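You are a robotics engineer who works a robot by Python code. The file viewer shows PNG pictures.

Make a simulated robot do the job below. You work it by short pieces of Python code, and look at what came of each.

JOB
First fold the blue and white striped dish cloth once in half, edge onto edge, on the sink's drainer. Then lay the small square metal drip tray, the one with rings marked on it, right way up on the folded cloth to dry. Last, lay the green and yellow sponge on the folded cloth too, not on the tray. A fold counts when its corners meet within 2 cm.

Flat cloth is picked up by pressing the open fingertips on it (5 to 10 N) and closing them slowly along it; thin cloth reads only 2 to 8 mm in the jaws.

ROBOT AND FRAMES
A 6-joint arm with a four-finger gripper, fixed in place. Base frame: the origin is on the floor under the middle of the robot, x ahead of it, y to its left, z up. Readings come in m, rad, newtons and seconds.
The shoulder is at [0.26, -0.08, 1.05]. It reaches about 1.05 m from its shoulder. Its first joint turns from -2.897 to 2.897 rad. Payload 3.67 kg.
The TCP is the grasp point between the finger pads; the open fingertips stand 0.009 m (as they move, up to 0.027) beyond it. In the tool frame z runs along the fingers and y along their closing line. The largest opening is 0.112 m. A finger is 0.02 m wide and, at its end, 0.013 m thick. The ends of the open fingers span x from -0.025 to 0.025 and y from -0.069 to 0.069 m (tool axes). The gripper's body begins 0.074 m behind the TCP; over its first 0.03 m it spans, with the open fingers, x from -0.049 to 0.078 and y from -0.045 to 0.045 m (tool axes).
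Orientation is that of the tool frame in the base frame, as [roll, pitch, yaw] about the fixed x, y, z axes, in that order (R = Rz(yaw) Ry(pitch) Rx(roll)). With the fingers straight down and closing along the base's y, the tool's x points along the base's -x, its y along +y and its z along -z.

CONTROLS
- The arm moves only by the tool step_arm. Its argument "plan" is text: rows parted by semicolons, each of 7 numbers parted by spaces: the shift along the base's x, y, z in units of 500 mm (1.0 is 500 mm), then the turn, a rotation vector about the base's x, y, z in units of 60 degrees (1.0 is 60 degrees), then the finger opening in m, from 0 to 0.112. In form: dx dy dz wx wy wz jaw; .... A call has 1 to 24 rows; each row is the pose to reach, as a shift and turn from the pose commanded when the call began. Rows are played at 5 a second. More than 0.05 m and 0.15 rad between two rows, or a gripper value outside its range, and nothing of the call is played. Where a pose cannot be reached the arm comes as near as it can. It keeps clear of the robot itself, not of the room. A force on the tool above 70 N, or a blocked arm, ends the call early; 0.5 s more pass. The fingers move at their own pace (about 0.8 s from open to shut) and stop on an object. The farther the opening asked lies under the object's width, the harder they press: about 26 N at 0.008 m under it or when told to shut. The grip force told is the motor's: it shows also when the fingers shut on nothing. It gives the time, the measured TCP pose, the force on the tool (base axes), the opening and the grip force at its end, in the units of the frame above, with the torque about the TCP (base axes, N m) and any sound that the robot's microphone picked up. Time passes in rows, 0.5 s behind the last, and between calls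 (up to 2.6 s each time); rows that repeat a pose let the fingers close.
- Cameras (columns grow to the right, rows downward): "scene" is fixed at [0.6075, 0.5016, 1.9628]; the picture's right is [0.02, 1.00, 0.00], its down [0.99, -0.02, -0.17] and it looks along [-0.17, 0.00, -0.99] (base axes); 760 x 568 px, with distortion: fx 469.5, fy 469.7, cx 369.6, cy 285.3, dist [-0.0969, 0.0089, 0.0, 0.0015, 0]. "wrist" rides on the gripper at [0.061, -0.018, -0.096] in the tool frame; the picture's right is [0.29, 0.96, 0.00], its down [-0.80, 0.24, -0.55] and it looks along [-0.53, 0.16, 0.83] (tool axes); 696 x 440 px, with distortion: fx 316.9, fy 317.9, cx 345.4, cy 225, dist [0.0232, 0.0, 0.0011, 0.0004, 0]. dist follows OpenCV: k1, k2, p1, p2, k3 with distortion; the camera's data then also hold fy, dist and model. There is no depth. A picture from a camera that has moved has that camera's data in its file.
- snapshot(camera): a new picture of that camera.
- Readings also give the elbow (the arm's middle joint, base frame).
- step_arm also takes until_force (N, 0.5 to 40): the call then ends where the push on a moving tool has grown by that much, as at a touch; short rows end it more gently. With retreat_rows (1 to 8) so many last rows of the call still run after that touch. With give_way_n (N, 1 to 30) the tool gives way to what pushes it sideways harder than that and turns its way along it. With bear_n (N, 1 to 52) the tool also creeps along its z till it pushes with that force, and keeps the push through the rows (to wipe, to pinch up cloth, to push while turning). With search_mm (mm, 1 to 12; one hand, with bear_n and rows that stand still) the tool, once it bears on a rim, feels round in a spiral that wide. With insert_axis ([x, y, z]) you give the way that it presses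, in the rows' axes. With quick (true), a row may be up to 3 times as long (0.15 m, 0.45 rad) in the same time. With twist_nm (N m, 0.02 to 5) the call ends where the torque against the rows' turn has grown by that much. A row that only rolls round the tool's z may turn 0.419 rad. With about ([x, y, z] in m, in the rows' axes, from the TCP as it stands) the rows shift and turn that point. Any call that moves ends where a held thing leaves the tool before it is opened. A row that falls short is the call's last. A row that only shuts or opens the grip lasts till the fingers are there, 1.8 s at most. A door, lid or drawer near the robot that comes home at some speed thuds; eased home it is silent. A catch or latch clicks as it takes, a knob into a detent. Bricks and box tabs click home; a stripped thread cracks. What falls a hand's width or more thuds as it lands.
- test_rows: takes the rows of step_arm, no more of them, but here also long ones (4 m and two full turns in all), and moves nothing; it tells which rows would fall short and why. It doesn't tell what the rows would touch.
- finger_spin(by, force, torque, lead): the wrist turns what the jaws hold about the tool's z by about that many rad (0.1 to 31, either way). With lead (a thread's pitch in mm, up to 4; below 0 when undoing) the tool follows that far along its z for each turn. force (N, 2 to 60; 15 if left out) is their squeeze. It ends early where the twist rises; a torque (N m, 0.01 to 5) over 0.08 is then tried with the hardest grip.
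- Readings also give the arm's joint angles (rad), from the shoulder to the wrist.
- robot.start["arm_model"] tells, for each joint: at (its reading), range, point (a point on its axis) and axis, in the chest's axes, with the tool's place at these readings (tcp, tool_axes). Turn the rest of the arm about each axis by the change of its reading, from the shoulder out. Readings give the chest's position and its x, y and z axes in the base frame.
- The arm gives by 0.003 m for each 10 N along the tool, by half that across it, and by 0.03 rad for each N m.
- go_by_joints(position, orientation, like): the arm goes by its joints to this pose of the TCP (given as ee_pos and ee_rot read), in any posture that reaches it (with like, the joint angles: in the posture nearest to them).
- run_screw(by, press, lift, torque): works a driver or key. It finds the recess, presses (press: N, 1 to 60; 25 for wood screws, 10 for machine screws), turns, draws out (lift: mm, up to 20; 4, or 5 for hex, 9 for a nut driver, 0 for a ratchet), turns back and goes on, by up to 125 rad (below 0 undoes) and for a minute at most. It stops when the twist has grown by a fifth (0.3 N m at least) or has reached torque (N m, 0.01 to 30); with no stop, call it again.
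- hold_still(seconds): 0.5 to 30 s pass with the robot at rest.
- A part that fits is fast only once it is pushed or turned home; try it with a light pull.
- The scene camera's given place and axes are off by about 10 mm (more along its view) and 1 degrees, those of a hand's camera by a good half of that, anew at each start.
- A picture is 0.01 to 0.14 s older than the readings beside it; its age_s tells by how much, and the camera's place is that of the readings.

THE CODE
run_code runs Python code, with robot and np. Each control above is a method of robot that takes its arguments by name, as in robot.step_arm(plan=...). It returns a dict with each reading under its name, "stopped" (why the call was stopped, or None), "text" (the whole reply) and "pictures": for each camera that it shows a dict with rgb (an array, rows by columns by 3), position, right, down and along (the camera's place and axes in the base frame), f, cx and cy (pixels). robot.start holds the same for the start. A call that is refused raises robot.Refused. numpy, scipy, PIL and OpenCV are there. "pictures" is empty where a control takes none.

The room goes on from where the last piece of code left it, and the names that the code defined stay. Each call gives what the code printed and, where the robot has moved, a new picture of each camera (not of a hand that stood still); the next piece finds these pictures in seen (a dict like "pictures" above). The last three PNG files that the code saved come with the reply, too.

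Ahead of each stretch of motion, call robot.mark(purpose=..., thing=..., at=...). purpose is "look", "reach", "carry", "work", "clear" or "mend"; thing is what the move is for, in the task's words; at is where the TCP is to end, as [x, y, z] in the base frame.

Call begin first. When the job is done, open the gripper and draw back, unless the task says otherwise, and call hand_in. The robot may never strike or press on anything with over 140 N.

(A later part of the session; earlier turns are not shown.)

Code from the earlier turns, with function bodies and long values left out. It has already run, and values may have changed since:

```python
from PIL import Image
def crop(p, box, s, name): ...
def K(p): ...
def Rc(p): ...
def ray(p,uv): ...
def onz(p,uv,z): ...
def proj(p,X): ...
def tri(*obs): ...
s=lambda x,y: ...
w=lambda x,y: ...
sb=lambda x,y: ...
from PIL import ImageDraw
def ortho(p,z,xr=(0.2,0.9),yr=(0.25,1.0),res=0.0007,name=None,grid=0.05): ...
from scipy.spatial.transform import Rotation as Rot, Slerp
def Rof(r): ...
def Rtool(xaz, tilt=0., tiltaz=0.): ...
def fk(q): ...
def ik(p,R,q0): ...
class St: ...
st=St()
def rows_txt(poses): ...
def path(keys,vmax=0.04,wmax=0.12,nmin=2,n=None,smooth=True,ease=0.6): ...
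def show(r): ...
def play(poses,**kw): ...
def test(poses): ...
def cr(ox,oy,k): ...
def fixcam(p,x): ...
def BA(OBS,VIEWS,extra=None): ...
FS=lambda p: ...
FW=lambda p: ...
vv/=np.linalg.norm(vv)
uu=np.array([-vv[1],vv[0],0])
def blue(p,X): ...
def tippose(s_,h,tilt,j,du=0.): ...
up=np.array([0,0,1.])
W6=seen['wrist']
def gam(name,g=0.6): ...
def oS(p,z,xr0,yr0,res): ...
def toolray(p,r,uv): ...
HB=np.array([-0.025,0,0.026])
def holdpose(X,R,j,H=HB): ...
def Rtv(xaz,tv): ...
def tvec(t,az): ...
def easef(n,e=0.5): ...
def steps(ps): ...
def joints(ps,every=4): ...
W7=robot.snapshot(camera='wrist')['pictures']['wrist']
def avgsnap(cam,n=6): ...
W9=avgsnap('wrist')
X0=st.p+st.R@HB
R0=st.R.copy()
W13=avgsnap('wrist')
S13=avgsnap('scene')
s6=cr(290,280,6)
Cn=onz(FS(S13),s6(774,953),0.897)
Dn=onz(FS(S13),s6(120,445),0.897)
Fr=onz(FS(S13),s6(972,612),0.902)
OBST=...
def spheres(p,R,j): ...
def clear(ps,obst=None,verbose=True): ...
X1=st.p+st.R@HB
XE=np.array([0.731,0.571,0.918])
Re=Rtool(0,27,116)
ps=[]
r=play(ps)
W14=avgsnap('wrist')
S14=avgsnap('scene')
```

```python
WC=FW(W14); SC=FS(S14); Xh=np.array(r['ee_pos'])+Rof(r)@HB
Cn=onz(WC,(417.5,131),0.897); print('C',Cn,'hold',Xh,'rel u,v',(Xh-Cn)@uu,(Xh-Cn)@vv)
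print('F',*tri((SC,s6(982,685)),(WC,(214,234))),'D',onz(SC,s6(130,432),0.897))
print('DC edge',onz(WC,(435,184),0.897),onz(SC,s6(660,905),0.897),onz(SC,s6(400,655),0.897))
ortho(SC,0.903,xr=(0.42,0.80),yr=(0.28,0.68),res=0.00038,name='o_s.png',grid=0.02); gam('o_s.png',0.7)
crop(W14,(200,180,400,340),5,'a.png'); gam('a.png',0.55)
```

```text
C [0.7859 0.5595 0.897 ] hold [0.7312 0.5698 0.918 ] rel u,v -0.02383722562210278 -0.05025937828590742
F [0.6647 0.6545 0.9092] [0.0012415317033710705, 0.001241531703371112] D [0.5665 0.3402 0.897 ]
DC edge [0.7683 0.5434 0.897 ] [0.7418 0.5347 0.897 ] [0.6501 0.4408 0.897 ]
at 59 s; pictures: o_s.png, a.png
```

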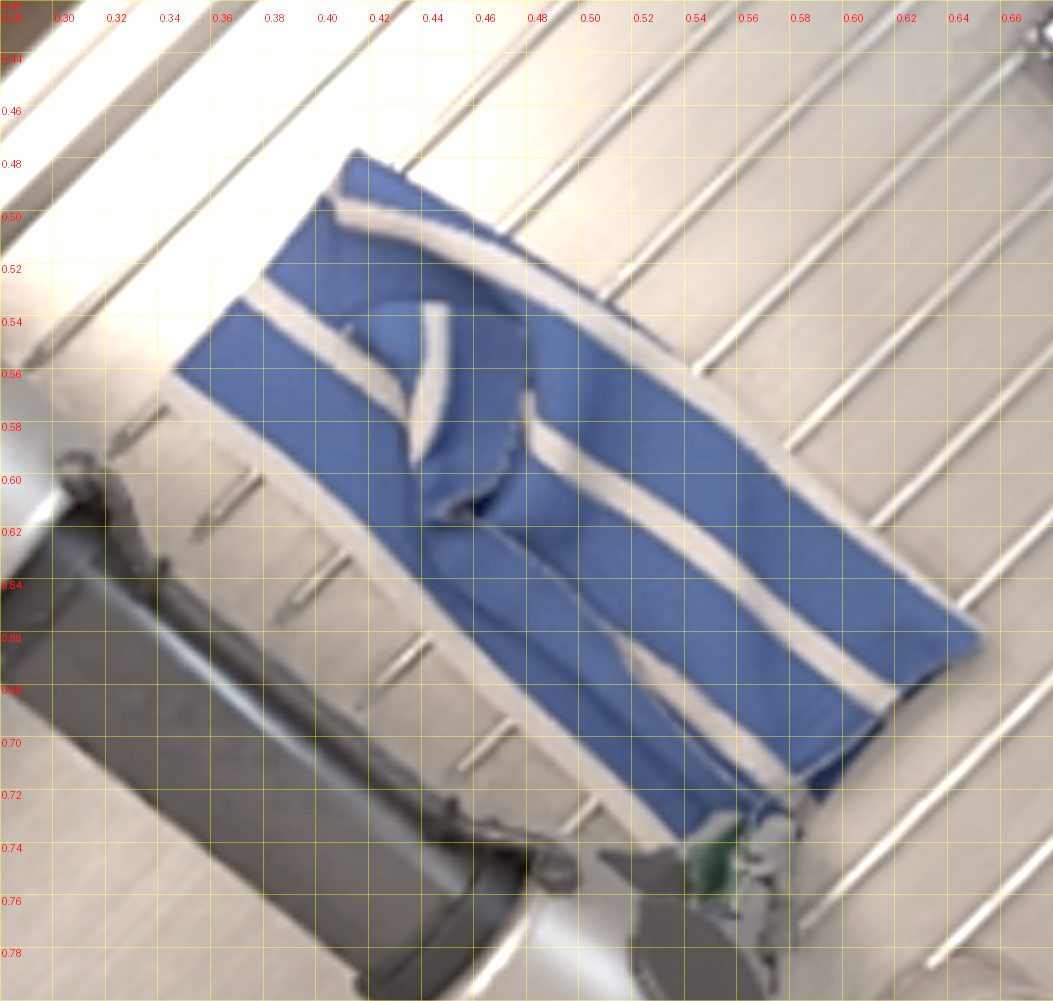

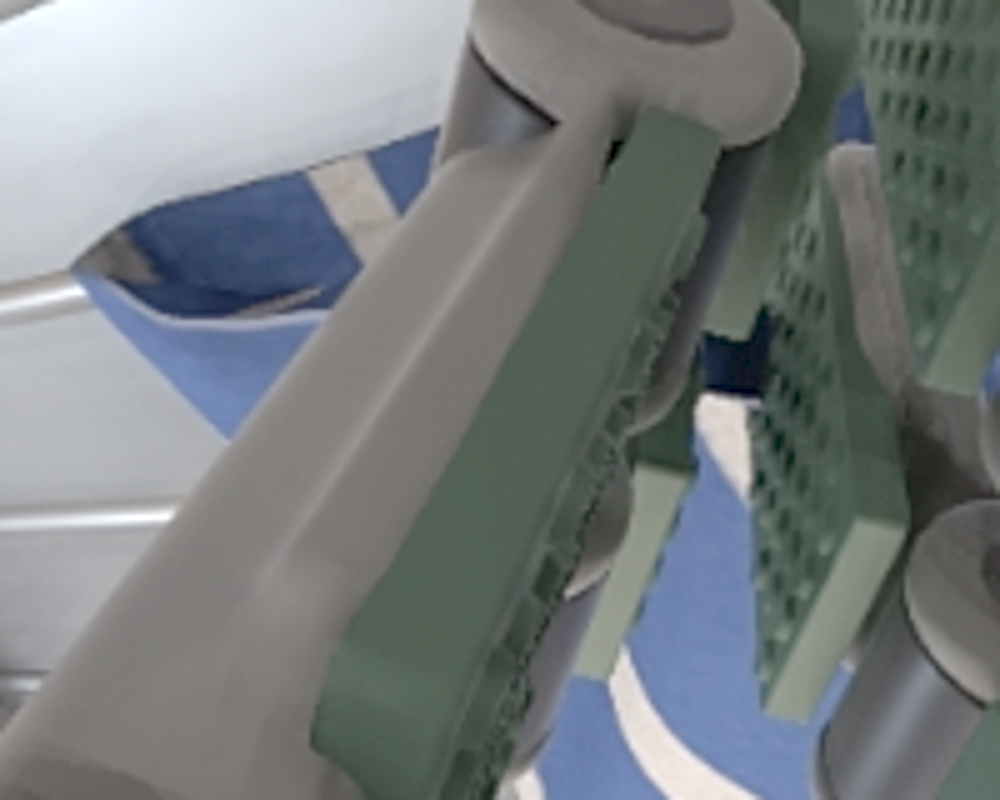

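```python
p0=st.p.copy(); Rn=st.R.copy()
ps=[(p0+np.array(d),Rn,j) for d,j in [((0.001,0,0.001),0.012),((0.003,0,0.002),0.018),((0.006,-0.001,0.004),0.024),((0.009,-0.002,0.006),0.030),((0.012,-0.003,0.008),0.036),((0.014,-0.004,0.009),0.040),((0.015,-0.005,0.010),0.040)]]
clear(ps); joints(ps,10)
robot.mark(purpose='clear',thing='far corner of the dish cloth',at=[float(v) for v in ps[-1][0]])
r=play(ps)
W15=avgsnap('wrist'); crop(W15,(160,60,600,440),2,'a.png'); gam('a.png',0.55)
S15=avgsnap('scene'); crop(S15,(290,280,470,450),6,'b.png'); gam('b.png',0.75)
```

```text
{'cup2': (0.007, 5), 'cup': (0.287, 0), 'blue': (0.155, 5), 'spray': (0.27, 1)}
0 [0.7617 0.5615 0.9372] [-0.86  1.11  0.    0.62  0.46  1.24 -2.4 ] 0.0 wrist [0.809 0.465 1.148]
6 [0.7757 0.5565 0.9462] [-0.84  1.14  0.    0.54  0.45  1.3  -2.39] 0.0 wrist [0.823 0.46  1.157]
t 60.9 pos [0.7781, 0.5564, 0.9484] rot [-2.716, 0.205, 0.045] F [-0.2, -0.2, 0.6] T [0.01, 0.02, -0.02] gap 0.0395 grip 0.0 stopped None
    joint angles: [-0.843, 1.145, 0.0, 0.527, 0.452, 1.311, -2.384] | joints allow a turn about the tool's z of: [5.236, -0.524]
at 61 s; pictures: scene, wrist, a.png, b.png
```

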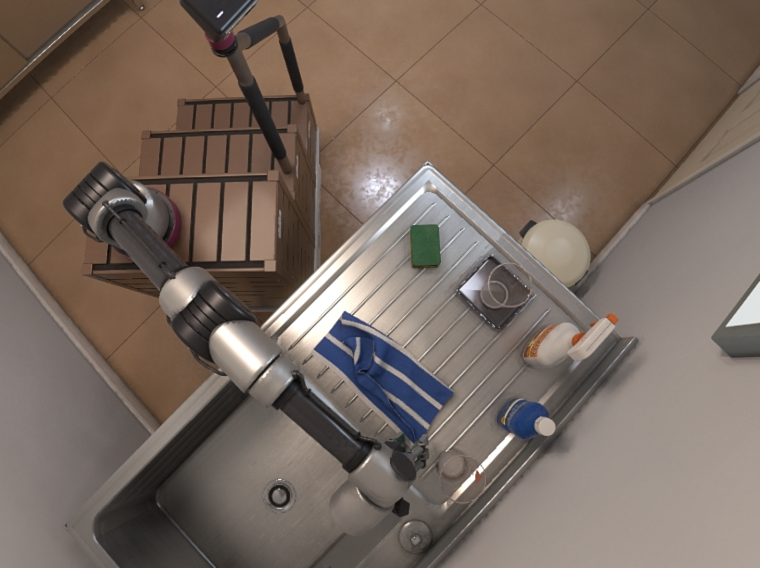

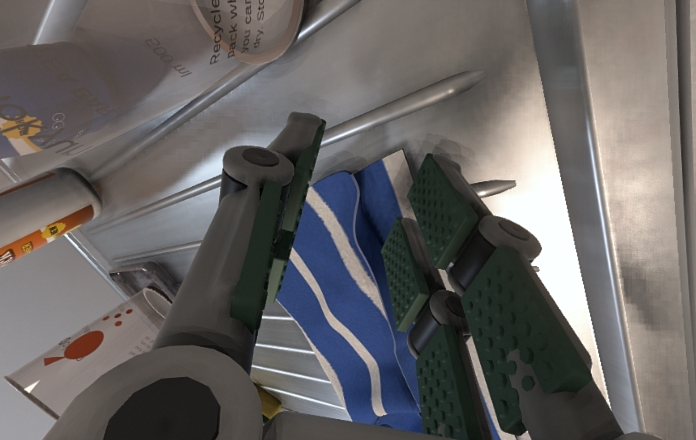

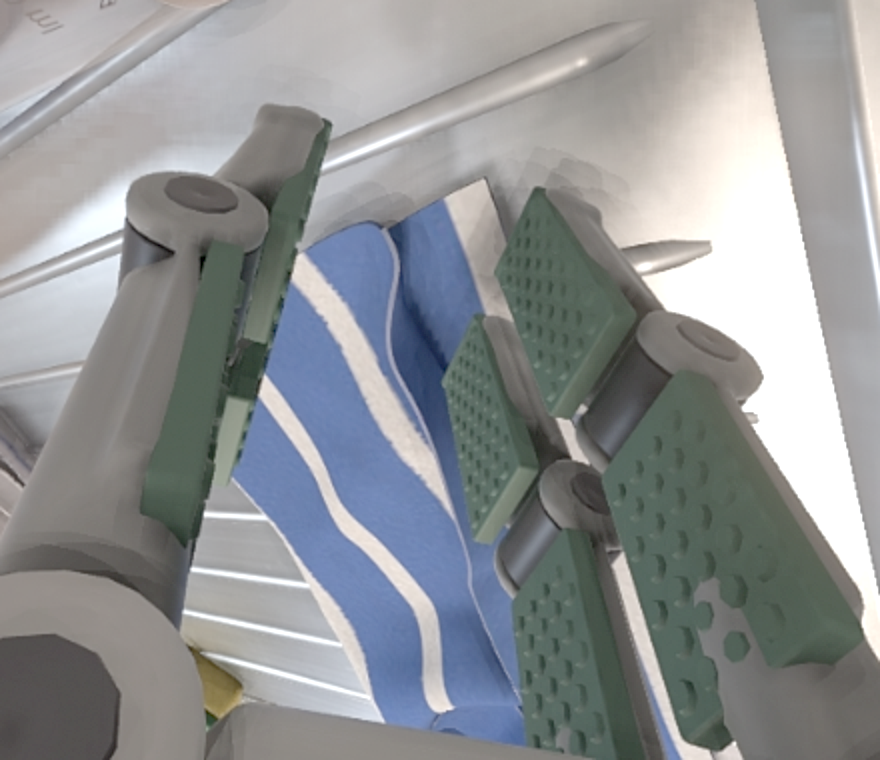

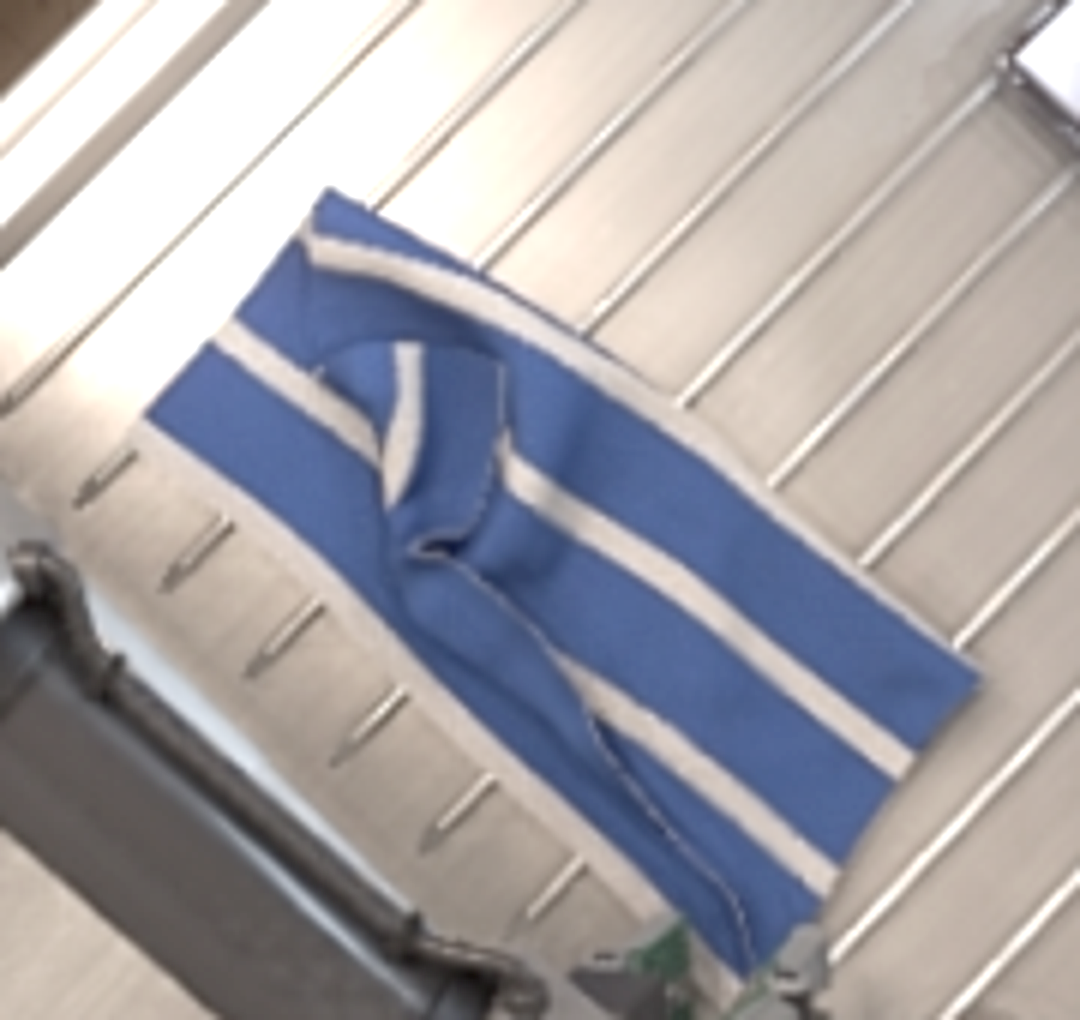

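```python
crop(W15,(290,130,450,290),6,'a.png'); gam('a.png',0.55)
crop(S15,(380,395,440,455),16,'b.png'); gam('b.png',0.6)
WC=FW(W15); print(WC['position'])
print('C',onz(WC,(403,149),0.897))
for z in (0.90,0.91,0.92): print(z,onz(WC,(352,173),z),onz(WC,(359,192),z),onz(WC,(354,230),z))
```

```text
[0.8561 0.5406 1.0292]
C [0.7866 0.5589 0.897 ]
0.9 [0.7641 0.5775 0.9   ] [0.7555 0.5707 0.9   ] [0.7295 0.5659 0.9   ]
0.91 [0.7712 0.5746 0.91  ] [0.7633 0.5684 0.91  ] [0.7393 0.5639 0.91  ]
0.92 [0.7783 0.5718 0.92  ] [0.7711 0.566  0.92  ] [0.7491 0.562  0.92  ]
at 61 s; pictures: a.png, b.png
```

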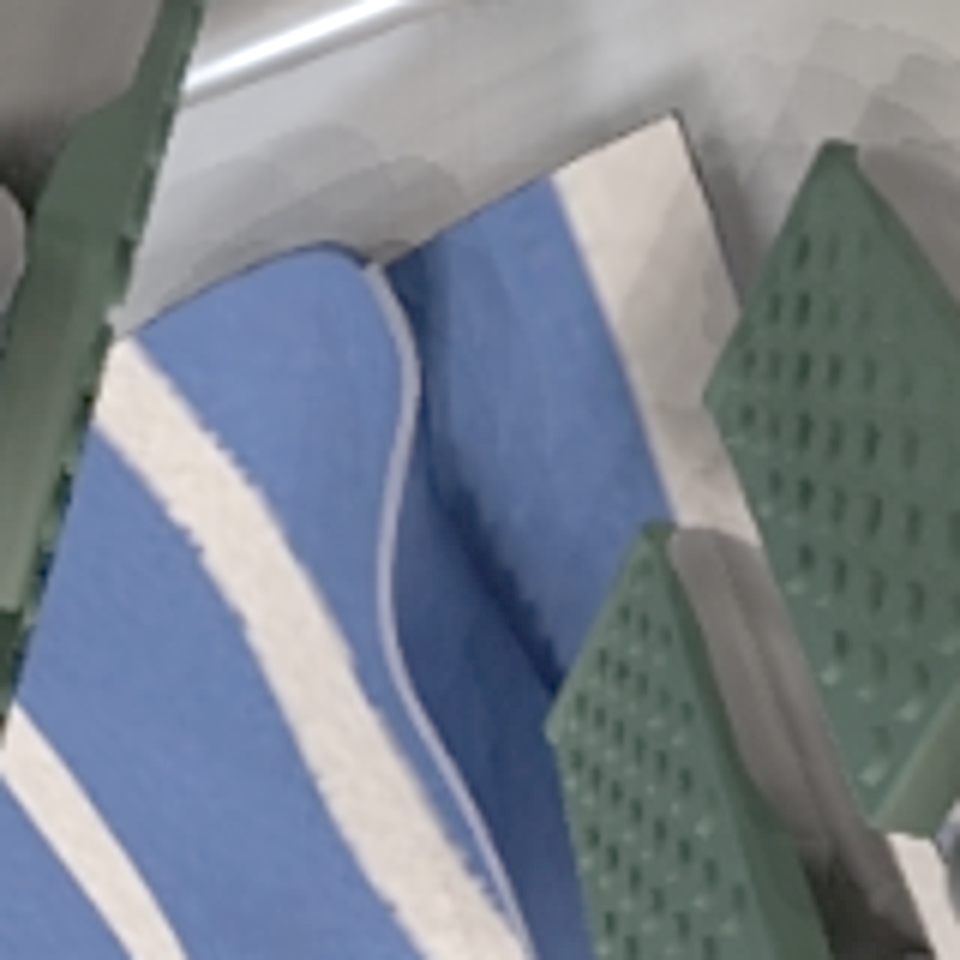

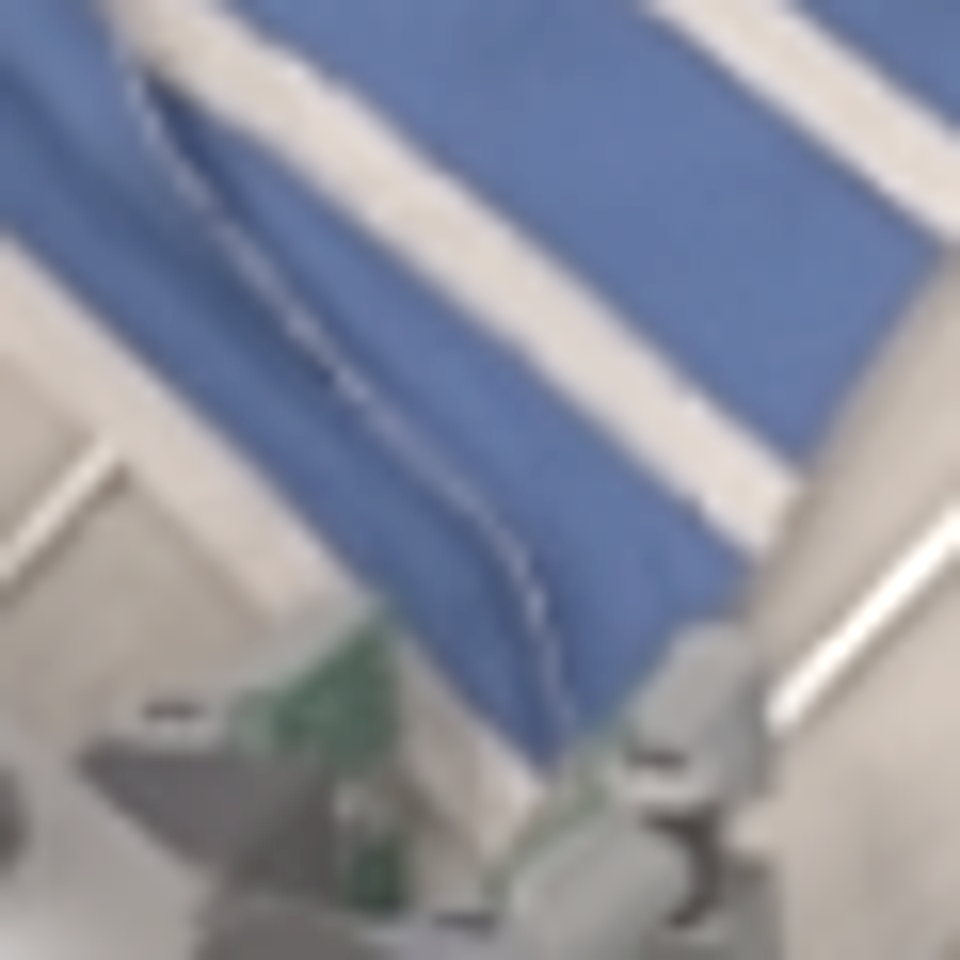

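```python
def camat(p,R):
    q=dict(W15); Rt=Rof(st.last) if False else Rof(R15); Rcam=Rt.T@Rc(W15); pc=Rt.T@(np.array(W15['position'])-np.array(R15['ee_pos']))
    q['position']=p+R@pc; q['right'],q['down'],q['along']=(R@Rcam).T; return FW(q)
R15=r
FA=np.array([[0.545,0.478,0.91],[0.535,0.44,0.92],[0.545,0.41,0.90],[0.59,0.475,0.92],[0.615,0.445,0.92],[0.567,0.34,0.897]])
for p,R in [((0.68,0.50,1.0),Rtool(-25,0,0)),((0.66,0.50,1.0),Rtool(-30,10,-30)),((0.65,0.48,1.0),Rtool(-20,5,-30)),((0.62,0.50,1.0),Rtool(-35,25,-45)),((0.55,0.47,0.99),Rtool(-45,52,-45))]:
    c=camat(np.array(p),R); print(p,c['position'],np.round(proj(c,FA)).astype(int).tolist())
```

```text
(0.68, 0.5, 1.0) [0.7427 0.4945 1.0943] [[399, 300], [450, 313], [480, 283], [402, 265], [446, 232], [575, 250]]
(0.66, 0.5, 1.0) [0.707  0.4977 1.1031] [[407, 307], [463, 315], [491, 280], [405, 263], [445, 219], [582, 232]]
(0.65, 0.48, 1.0) [0.7057 0.4842 1.0987] [[355, 290], [407, 306], [440, 276], [358, 247], [404, 210], [533, 244]]
(0.62, 0.5, 1.0) [0.649  0.5155 1.1085] [[392, 290], [451, 286], [469, 248], [379, 232], [410, 178], [541, 186]]
(0.55, 0.47, 0.99) [0.5384 0.512  1.0947] [[313, 281], [379, 258], [395, 229], [278, 209], [299, 153], [444, 163]]
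at 61 s; pictures: none, as the robot has not moved
```

```python
ps=path([(st.p+np.array([-0.003,-0.012,0.03]),st.R,0.04),((0.72,0.505,1.0),Rtv(-8,tvec(15,110)),0.055),((0.645,0.468,1.0),Rtool(-20,8,-30),0.07)],vmax=0.025,wmax=0.1)
print(len(ps),steps(ps)); clear(ps); joints(ps,4)
robot.mark(purpose='reach',thing='near corner of the dish cloth',at=[0.55,0.46,0.94])
r=play(ps); R16=r
W16=avgsnap('wrist'); crop(W16,(250,140,470,380),4,'a.png'); gam('a.png',0.55)
S16=avgsnap('scene'); crop(S16,(290,280,470,450),6,'b.png'); gam('b.png',0.75)
```

```text
11 (np.float64(0.027426076058368623), 0.11274566361082328)
{'cup2': (0.011, 0), 'cup': (0.245, 10), 'blue': (0.16, 0), 'spray': (0.267, 10)}
0 [0.7753 0.553  0.9578] [-0.84  1.12  0.    0.55  0.45  1.31 -2.39] 0.0 wrist [0.822 0.457 1.169]
4 [0.7282 0.5099 0.9993] [-0.91  0.86  0.    0.95  0.28  1.19 -2.2 ] 0.0 wrist [0.754 0.446 1.225]
8 [0.6628 0.4747 1.    ] [-1.06  0.71  0.    1.27 -0.06  1.12 -1.76] 0.0 wrist [0.647 0.472 1.236]
10 [0.645 0.468 1.   ] [-1.11  0.7   0.    1.32 -0.15  1.14 -1.62] 0.0 wrist [0.617 0.485 1.234]
t 64.0 pos [0.6464, 0.4683, 1.0] rot [3.114, -0.139, -0.344] F [0.2, -0.6, -0.7] T [0.0, 0.0, -0.01] gap 0.0731 grip 0.1 stopped None
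    joint angles: [-1.11, 0.693, 0.0, 1.316, -0.155, 1.147, -1.62] | joints allow a turn about the tool's z of: [4.538, -1.396]
at 64 s; pictures: scene, wrist, a.png, b.png
```

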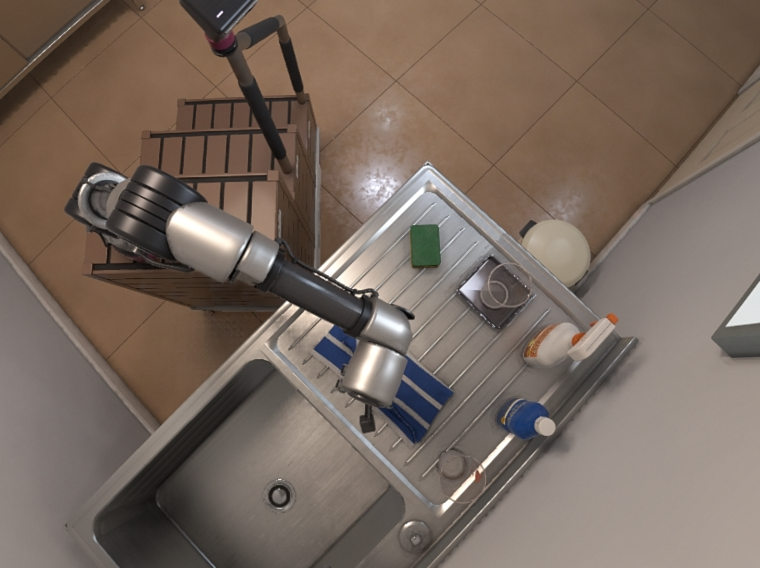

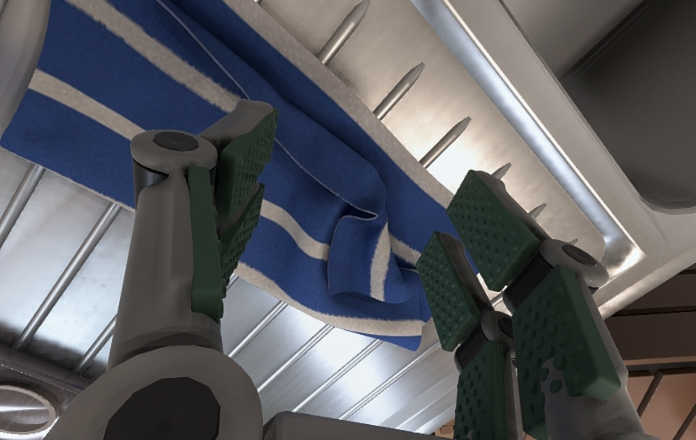

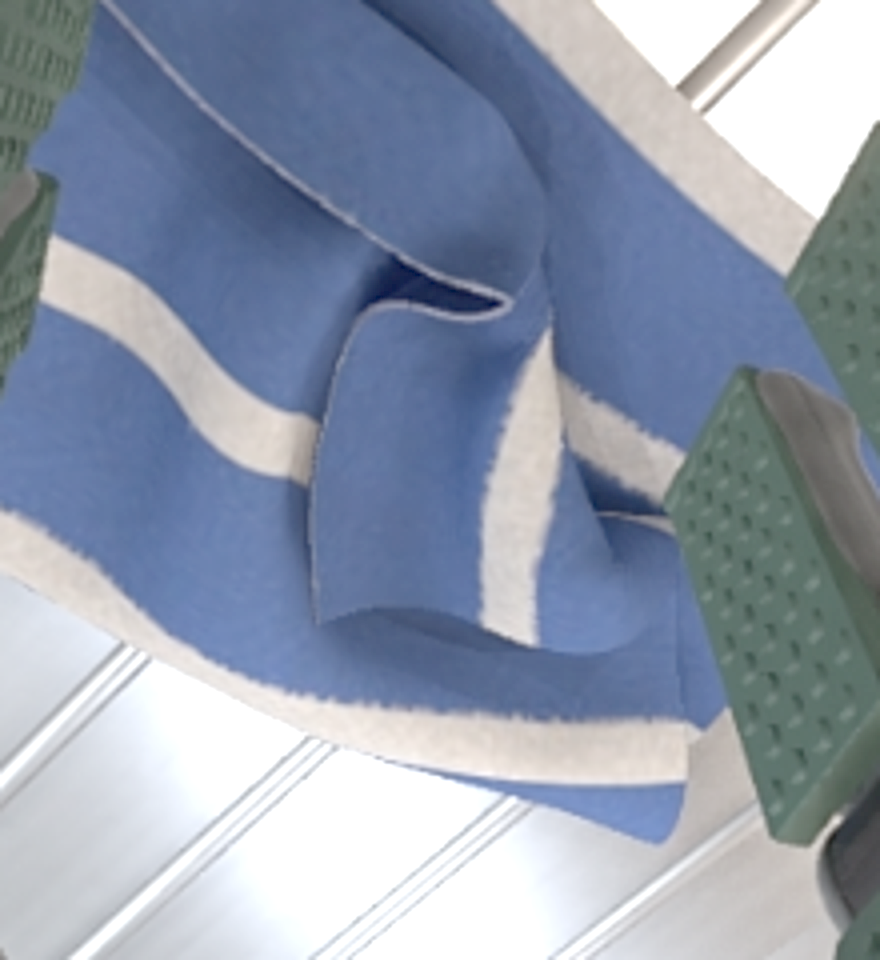

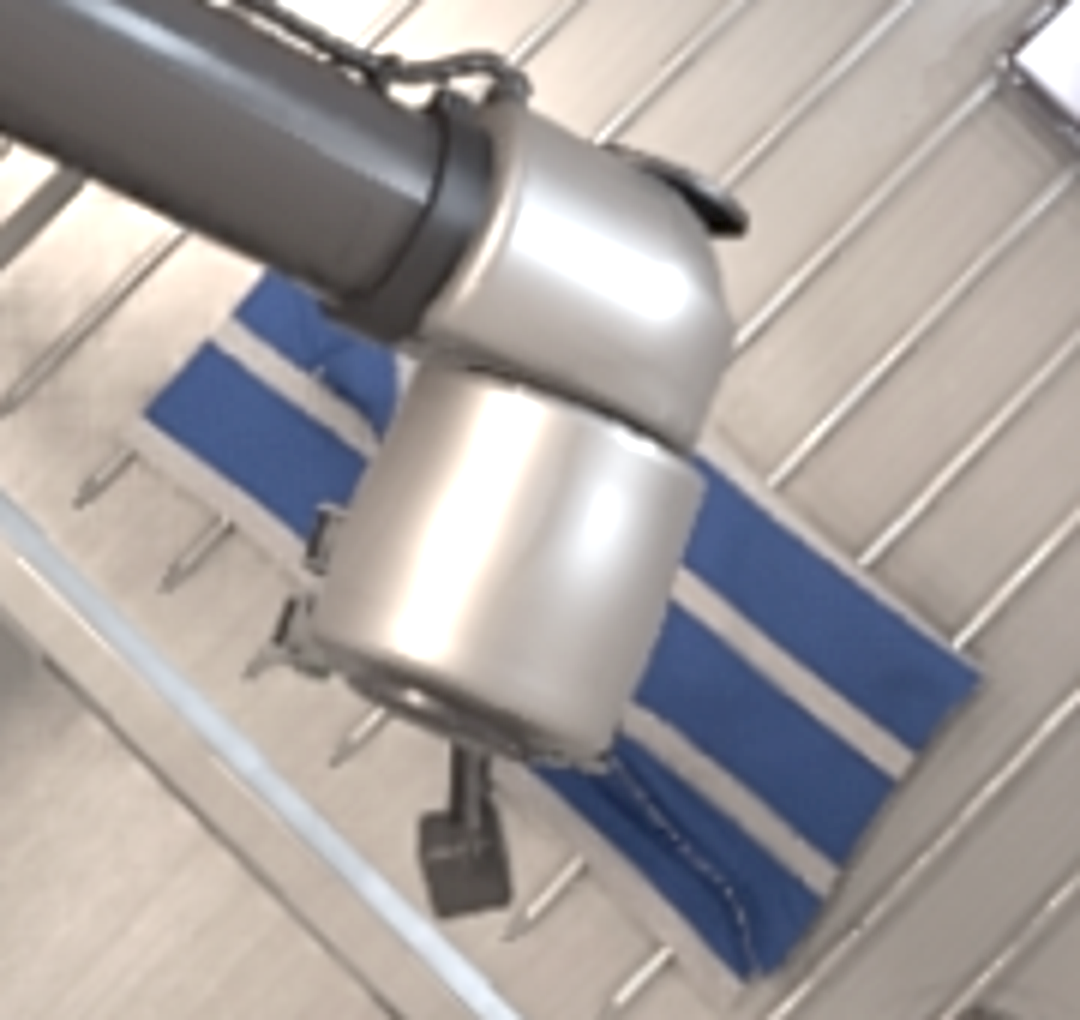

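```python
crop(S15,(330,320,400,390),14,'b.png'); gam('b.png',0.65)
wa=cr(250,140,4); WC=FW(W16); SC=FS(S15)
for k,(a,b) in {'tip':(s6(502,362),wa(318,625)),'s1 end near':(s6(420,343),wa(482,626)),'s1 end far':(s6(396,342),wa(538,646)),'s1 top':(s6(392,510),wa(551,322)),'Z tip':(s6(409,554),wa(513,302)),'edge bend':(s6(470,528),wa(372,305)),
  'spike':(s6(318,373),wa(598,514)),'s3 end':(s6(308,258),wa(688,724)),'Fl':(s6(329,186),wa(665,845)),'s2 x edge':(s6(503,440),wa(314,485)),'s2 x edge2':(s6(498,475),wa(322,420))}.items():
    print(k,*tri((SC,a),(WC,b)))
print('Fr check',*tri((SC,s6(982,682)),(WC,(0,146))))
```

```text
tip [0.5434 0.4824 0.9085] [0.001739434969188596, 0.0017394349691886562]
s1 end near [0.5352 0.451  0.9027] [0.0009806137614986811, 0.0009806137614985658]
s1 end far [0.5352 0.4418 0.9101] [0.00033127134000901444, 0.0003312713400090919]
s1 top [0.5971 0.4377 0.8957] [0.000740352951701583, 0.0007403529517016649]
Z tip [0.6128 0.4467 0.919 ] [0.0009468547044816141, 0.0009468547044814978]
edge bend [0.6039 0.4685 0.8968] [0.0010134896245789604, 0.0010134896245789847]
spike [0.5428 0.4163 0.8769] [0.006863063233107787, 0.00686306323310766]
s3 end [0.5024 0.4082 0.9001] [0.00010375636273024459, 0.00010375636273019476]
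Fl [0.4765 0.4156 0.9082] [0.0012407398269175063, 0.0012407398269174026]
s2 x edge [0.5719 0.4815 0.9041] [0.001057872888678215, 0.0010578728886781194]
s2 x edge2 [0.5847 0.4792 0.9029] [0.0008665337759136576, 0.0008665337759137142]
Fr check [0.6658 0.654  0.9113] [0.003001810111723779, 0.0030018101117238157]
at 64 s; pictures: b.png
```

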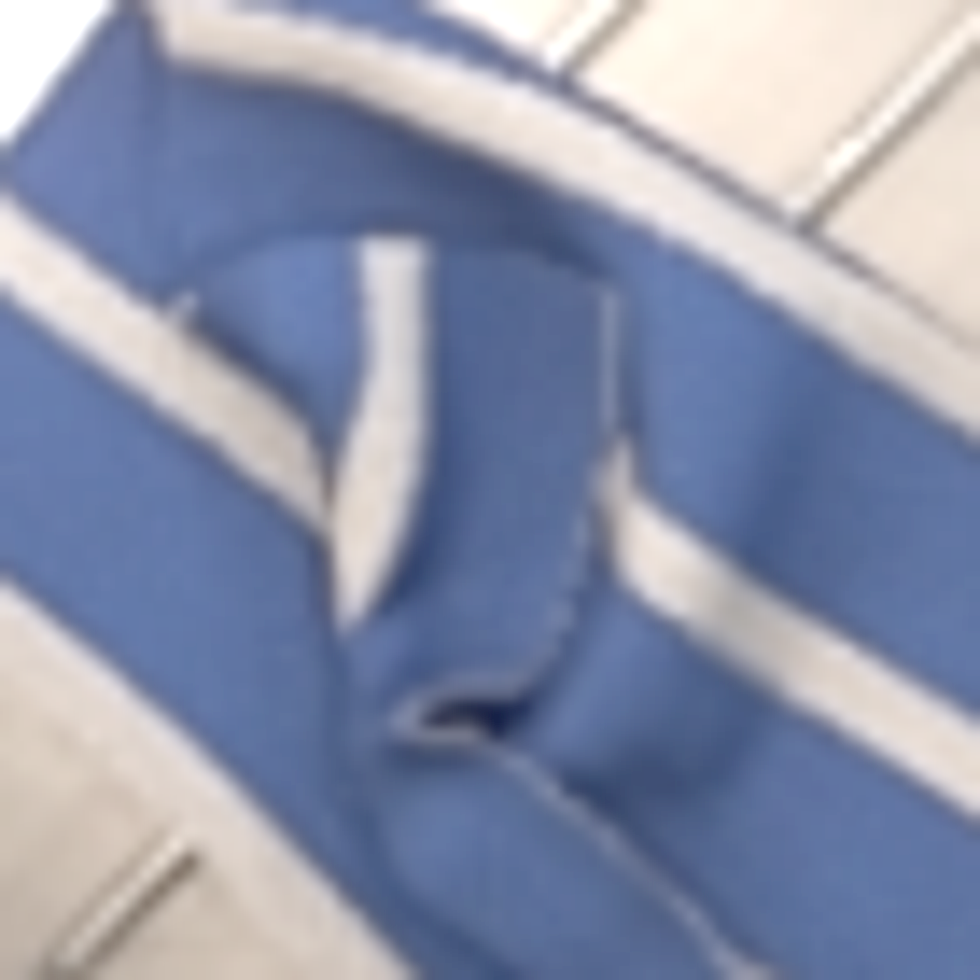

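```python
RA=Rtool(-46,56,-46)
XA=np.array([0.551,0.457,0.897])
pe=holdpose(XA+[0,0,0.035],RA,0.05)[0]
ps=[]
for k in easef(11,0.5):
    ps.append((st.p+(pe-st.p)*k+up*0.012*np.sin(np.pi*k),Rtv(-20-26*k,tvec(8,-30)*(1-k)+tvec(56,-46)*k),0.07-0.018*k if k<0.8 else 0.052))
ps=[(p,R,[0.07,0.07,0.07,0.07,0.066,0.062,0.058,0.052,0.052,0.052,0.052][i]) for i,(p,R,j) in enumerate(ps)]
print(steps(ps)); joints(ps); clear(ps+[holdpose(XA,RA,0.052)])
r=play(ps); R17=r
W17=avgsnap('wrist'); crop(W17,(250,140,470,380),4,'a.png'); gam('a.png',0.55)
ortho(FW(W17),0.904,xr=(0.48,0.66),yr=(0.37,0.55),res=0.00018,name='o_w.png',grid=0.01); gam('o_w.png',0.6)
```

```text
(np.float64(0.012166556242300057), 0.10771171049183614)
0 [0.6393 0.4677 1.0003] [-1.13  0.7   0.    1.33 -0.2   1.15 -1.55] 0.0 wrist [0.603 0.493 1.233]
4 [0.601  0.4655 0.9973] [-1.27  0.74  0.    1.38 -0.47  1.3  -1.13] 0.0 wrist [0.518 0.545 1.204]
8 [0.5591 0.4632 0.9766] [-1.4   0.85  0.    1.39 -0.67  1.51 -0.75] 0.0 wrist [0.433 0.592 1.13 ]
10 [0.5457 0.4624 0.9673] [-1.43  0.9   0.    1.38 -0.71  1.59 -0.64] 0.0 wrist [0.41  0.604 1.1  ]
{'cup2': (0.143, 0), 'cup': (0.048, 11), 'blue': (0.22, 4), 'spray': (0.174, 9)}
t 66.6 pos [0.5471, 0.4632, 0.9687] rot [-3.141, -0.981, -0.799] F [0.8, -1.3, 0.2] T [-0.01, -0.01, 0.02] gap 0.0522 grip 0.1 stopped None
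    joint angles: [-1.431, 0.895, 0.0, 1.389, -0.717, 1.588, -0.639] | joints allow a turn about the tool's z of: [3.491, -2.269]
at 67 s; pictures: scene, wrist, a.png, o_w.png
```

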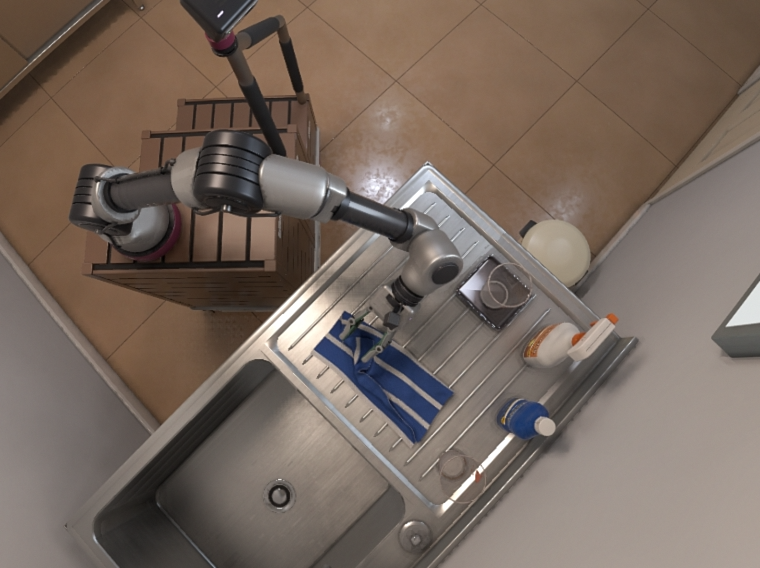

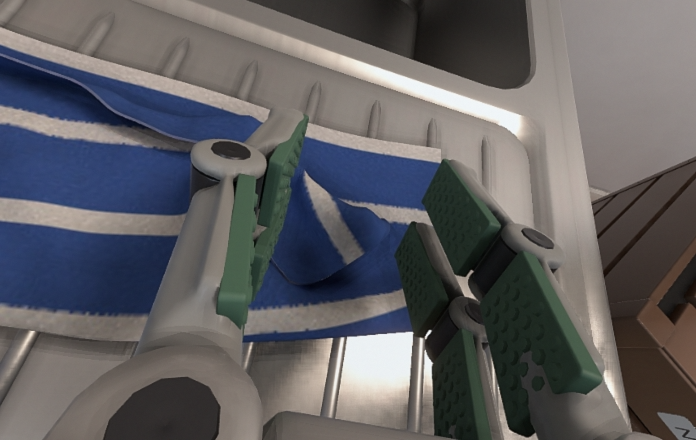

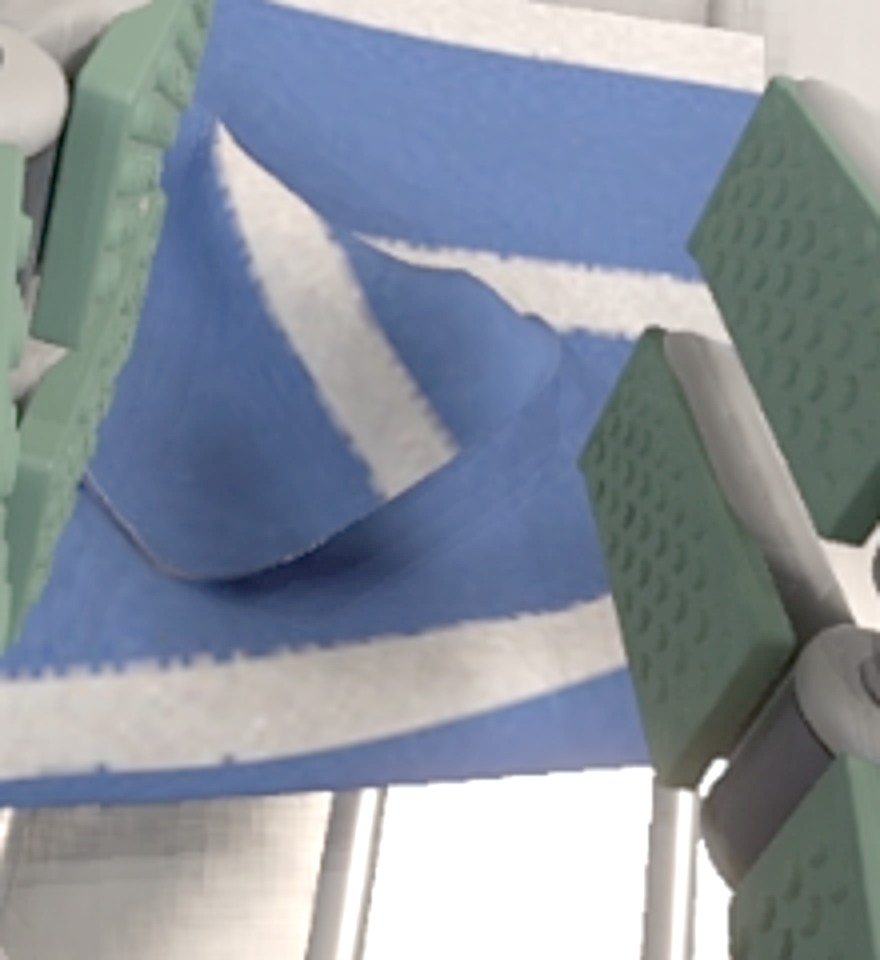

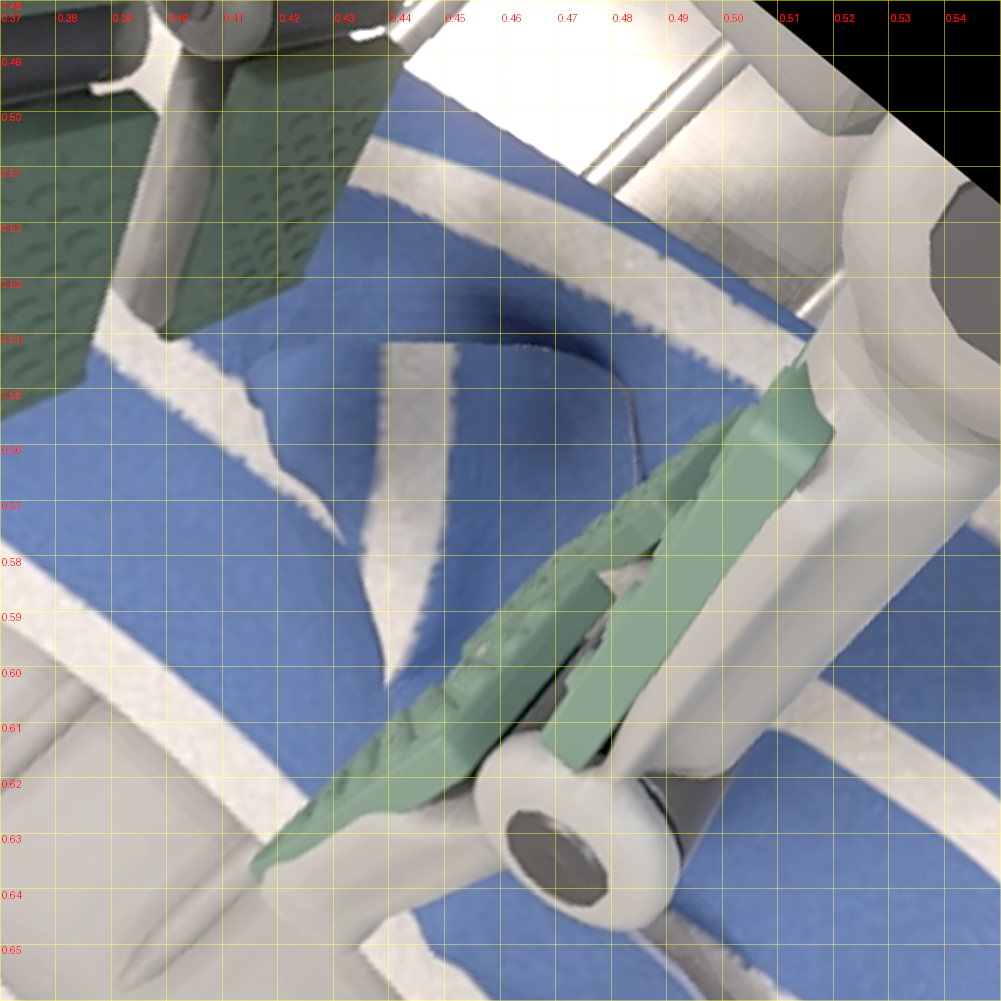

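```python
wa=cr(250,140,4); A_=FW(W16); B_=FW(W17); print(B_['position'])
for k,(a,b,c) in {'tip':((318,625),(165,570),(502,362)),'s1 near':((482,626),(385,500),(420,343)),'s1 far':((538,646),(459,452),(396,342)),'s1 top':((551,322),(217,120),(392,510))}.items():
    print(k,*tri((A_,wa(*a)),(B_,wa(*b))),*tri((A_,wa(*a)),(B_,wa(*b)),(FS(S15),s6(*c))))
def curve3d(pa,ca,pb,cb,zs=np.arange(0.89,0.95,0.0005)):
    cb=np.array(cb,float); t=np.linspace(0,len(cb)-1,400); cbb=np.array([np.interp(t,np.arange(len(cb)),cb[:,i]) for i in (0,1)]).T
    for uv in ca:
        X=np.array([onz(pa,uv,z) for z in zs]); d=np.linalg.norm(proj(pb,X)[:,None]-cbb[None],axis=2).min(1); i=d.argmin(); print(np.round(uv,1),X[i],round(d[i],2))
print('side edge'); curve3d(B_,[wa(*q) for q in [(200,579),(260,571),(320,545),(500,418),(540,382),(560,350)]],A_,[wa(*q) for q in [(318,625),(350,612),(390,605),(440,611),(482,626),(538,646),(590,654),(625,648),(645,625),(640,580)]])
print('AB edge'); curve3d(B_,[wa(*q) for q in [(140,545),(110,510),(88,476)]],A_,[wa(*q) for q in [(318,625),(313,560),(312,500),(322,420),(340,360),(360,320)]])
print('stripe3 inner'); curve3d(B_,[wa(*q) for q in [(20,675),(200,658),(350,640),(500,617),(600,598)]],A_,[wa(*q) for q in [(0,505),(100,570),(170,635),(280,690),(400,705),(550,718),(688,724)]])
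print('D',onz(B_,(441,148.5),0.897),onz(FS(S15),s6(130,432),0.897))
```

```text
[0.5302 0.5126 1.0718]
tip [0.549  0.4843 0.9152] [0.0004636768744101634, 0.00046367687441020846] [0.5466 0.4831 0.9133] [0.0010490776597117965, 0.0030389084445207903, 0.003889115460325118]
s1 near [0.5413 0.4536 0.9099] [0.0007100554032010582, 0.0007100554032010308] [0.5387 0.452  0.9071] [0.0005386993235457207, 0.0033043857272398733, 0.0035381017384224916]
s1 far [0.5407 0.4437 0.9164] [0.00046094817859649575, 0.00046094817859655343] [0.5383 0.4426 0.9142] [0.00032733134700994594, 0.0027308860189310595, 0.0029274266696160452]
s1 top [0.6026 0.4397 0.9063] [0.0006841475933103638, 0.0006841475933103613] [0.6005 0.4394 0.9059] [0.0016158547242597048, 0.0024536568889720655, 0.003590886007277024]
side edge
[299.6 284.4] [0.5463 0.4809 0.9105] 0.09
[314.6 282.4] [0.5434 0.4725 0.9045] 0.09
[329.6 275.9] [0.5418 0.4637 0.9045] 0.2
[374.6 244.1] [0.5413 0.4378 0.9195] 0.06
[384.6 235.1] [0.5422 0.4308 0.9215] 0.12
[389.6 227.1] [0.5446 0.4234 0.918 ] 0.25
AB edge
[284.6 275.9] [0.5547 0.4841 0.906 ] 0.06
[277.1 267.1] [0.5621 0.4836 0.8985] 0.06
[271.6 258.6] [0.5696 0.4822 0.89  ] 0.45
stripe3 inner
[254.6 308.4] [0.5478 0.5052 0.918 ] 0.13
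[299.6 304.1] [0.5377 0.4878 0.92  ] 0.2
[337.1 299.6] [0.5293 0.4707 0.916 ] 0.12
[374.6 293.9] [0.5202 0.4508 0.911 ] 0.21
[399.6 289.1] [0.5139 0.4357 0.9075] 0.18
D [0.5741 0.3364 0.897 ] [0.5665 0.3402 0.897 ]
at 67 s; pictures: none, as the robot has not moved
```

```python
ribS={2:(78,503),3:(165,590),4:(250,674),5:(333,765),6:(423,853),7:(507,940)}
RT={k:onz(FS(S15),s6(*v),0.895) for k,v in ribS.items()}
dR=(RT[7]-RT[2])/5
for k in (1,8,9): RT[k]=RT[2]+dR*(k-2)
WV={'W6':W6,'W7':W7,'W9':W9,'W13':W13,'W14':W14,'W16':W16,'W17':W17}
def sheet(views,pts,name,half=16,k=4,fix=None):
    cells=[]
    for vn,p in views.items():
        c=(fix or FW)(p)
        for pn,X in pts.items():
            if (X-c['position'])@c['along']<0.02: continue
            u,v=proj(c,X)[0]
            if 5<u<p['rgb'].shape[1]-5 and 5<v<p['rgb'].shape[0]-5:
                u0,v0=int(round(u))-half,int(round(v))-half
                a=np.array(Image.fromarray(p['rgb']).crop((u0,v0,u0+2*half,v0+2*half)).resize((2*half*k,2*half*k),Image.BICUBIC)).astype(float)
                cells.append((vn,pn,u0,v0,a))
    return cells
cells=sheet(WV,dict(sorted(RT.items())),'x')
cells=[c for c in cells if c[4][48:80,48:80,1].mean()-c[4][48:80,48:80,0].mean()<6]
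nc=8; sz=128
I=Image.new('RGB',(nc*sz,((len(cells)+nc-1)//nc)*sz)); d=ImageDraw.Draw(I)
for i,(vn,pn,u0,v0,a) in enumerate(cells):
    lo,hi=np.percentile(a,[1,99]); a=np.clip((a-lo)/(hi-lo+1)*255,0,255)
    I.paste(Image.fromarray(a.astype(np.uint8)),((i%nc)*sz,(i//nc)*sz)); d.text(((i%nc)*sz+2,(i//nc)*sz+2),f'{i} {vn} {pn}',fill=(255,0,0)); d.rectangle([(i%nc)*sz,(i//nc)*sz,(i%nc+1)*sz,(i//nc+1)*sz],outline=(0,255,0))
I.save('a.png'); crop(S15,(270,320,450,490),6,'b.png')
```

```text
at 67 s; pictures: a.png, b.png
```

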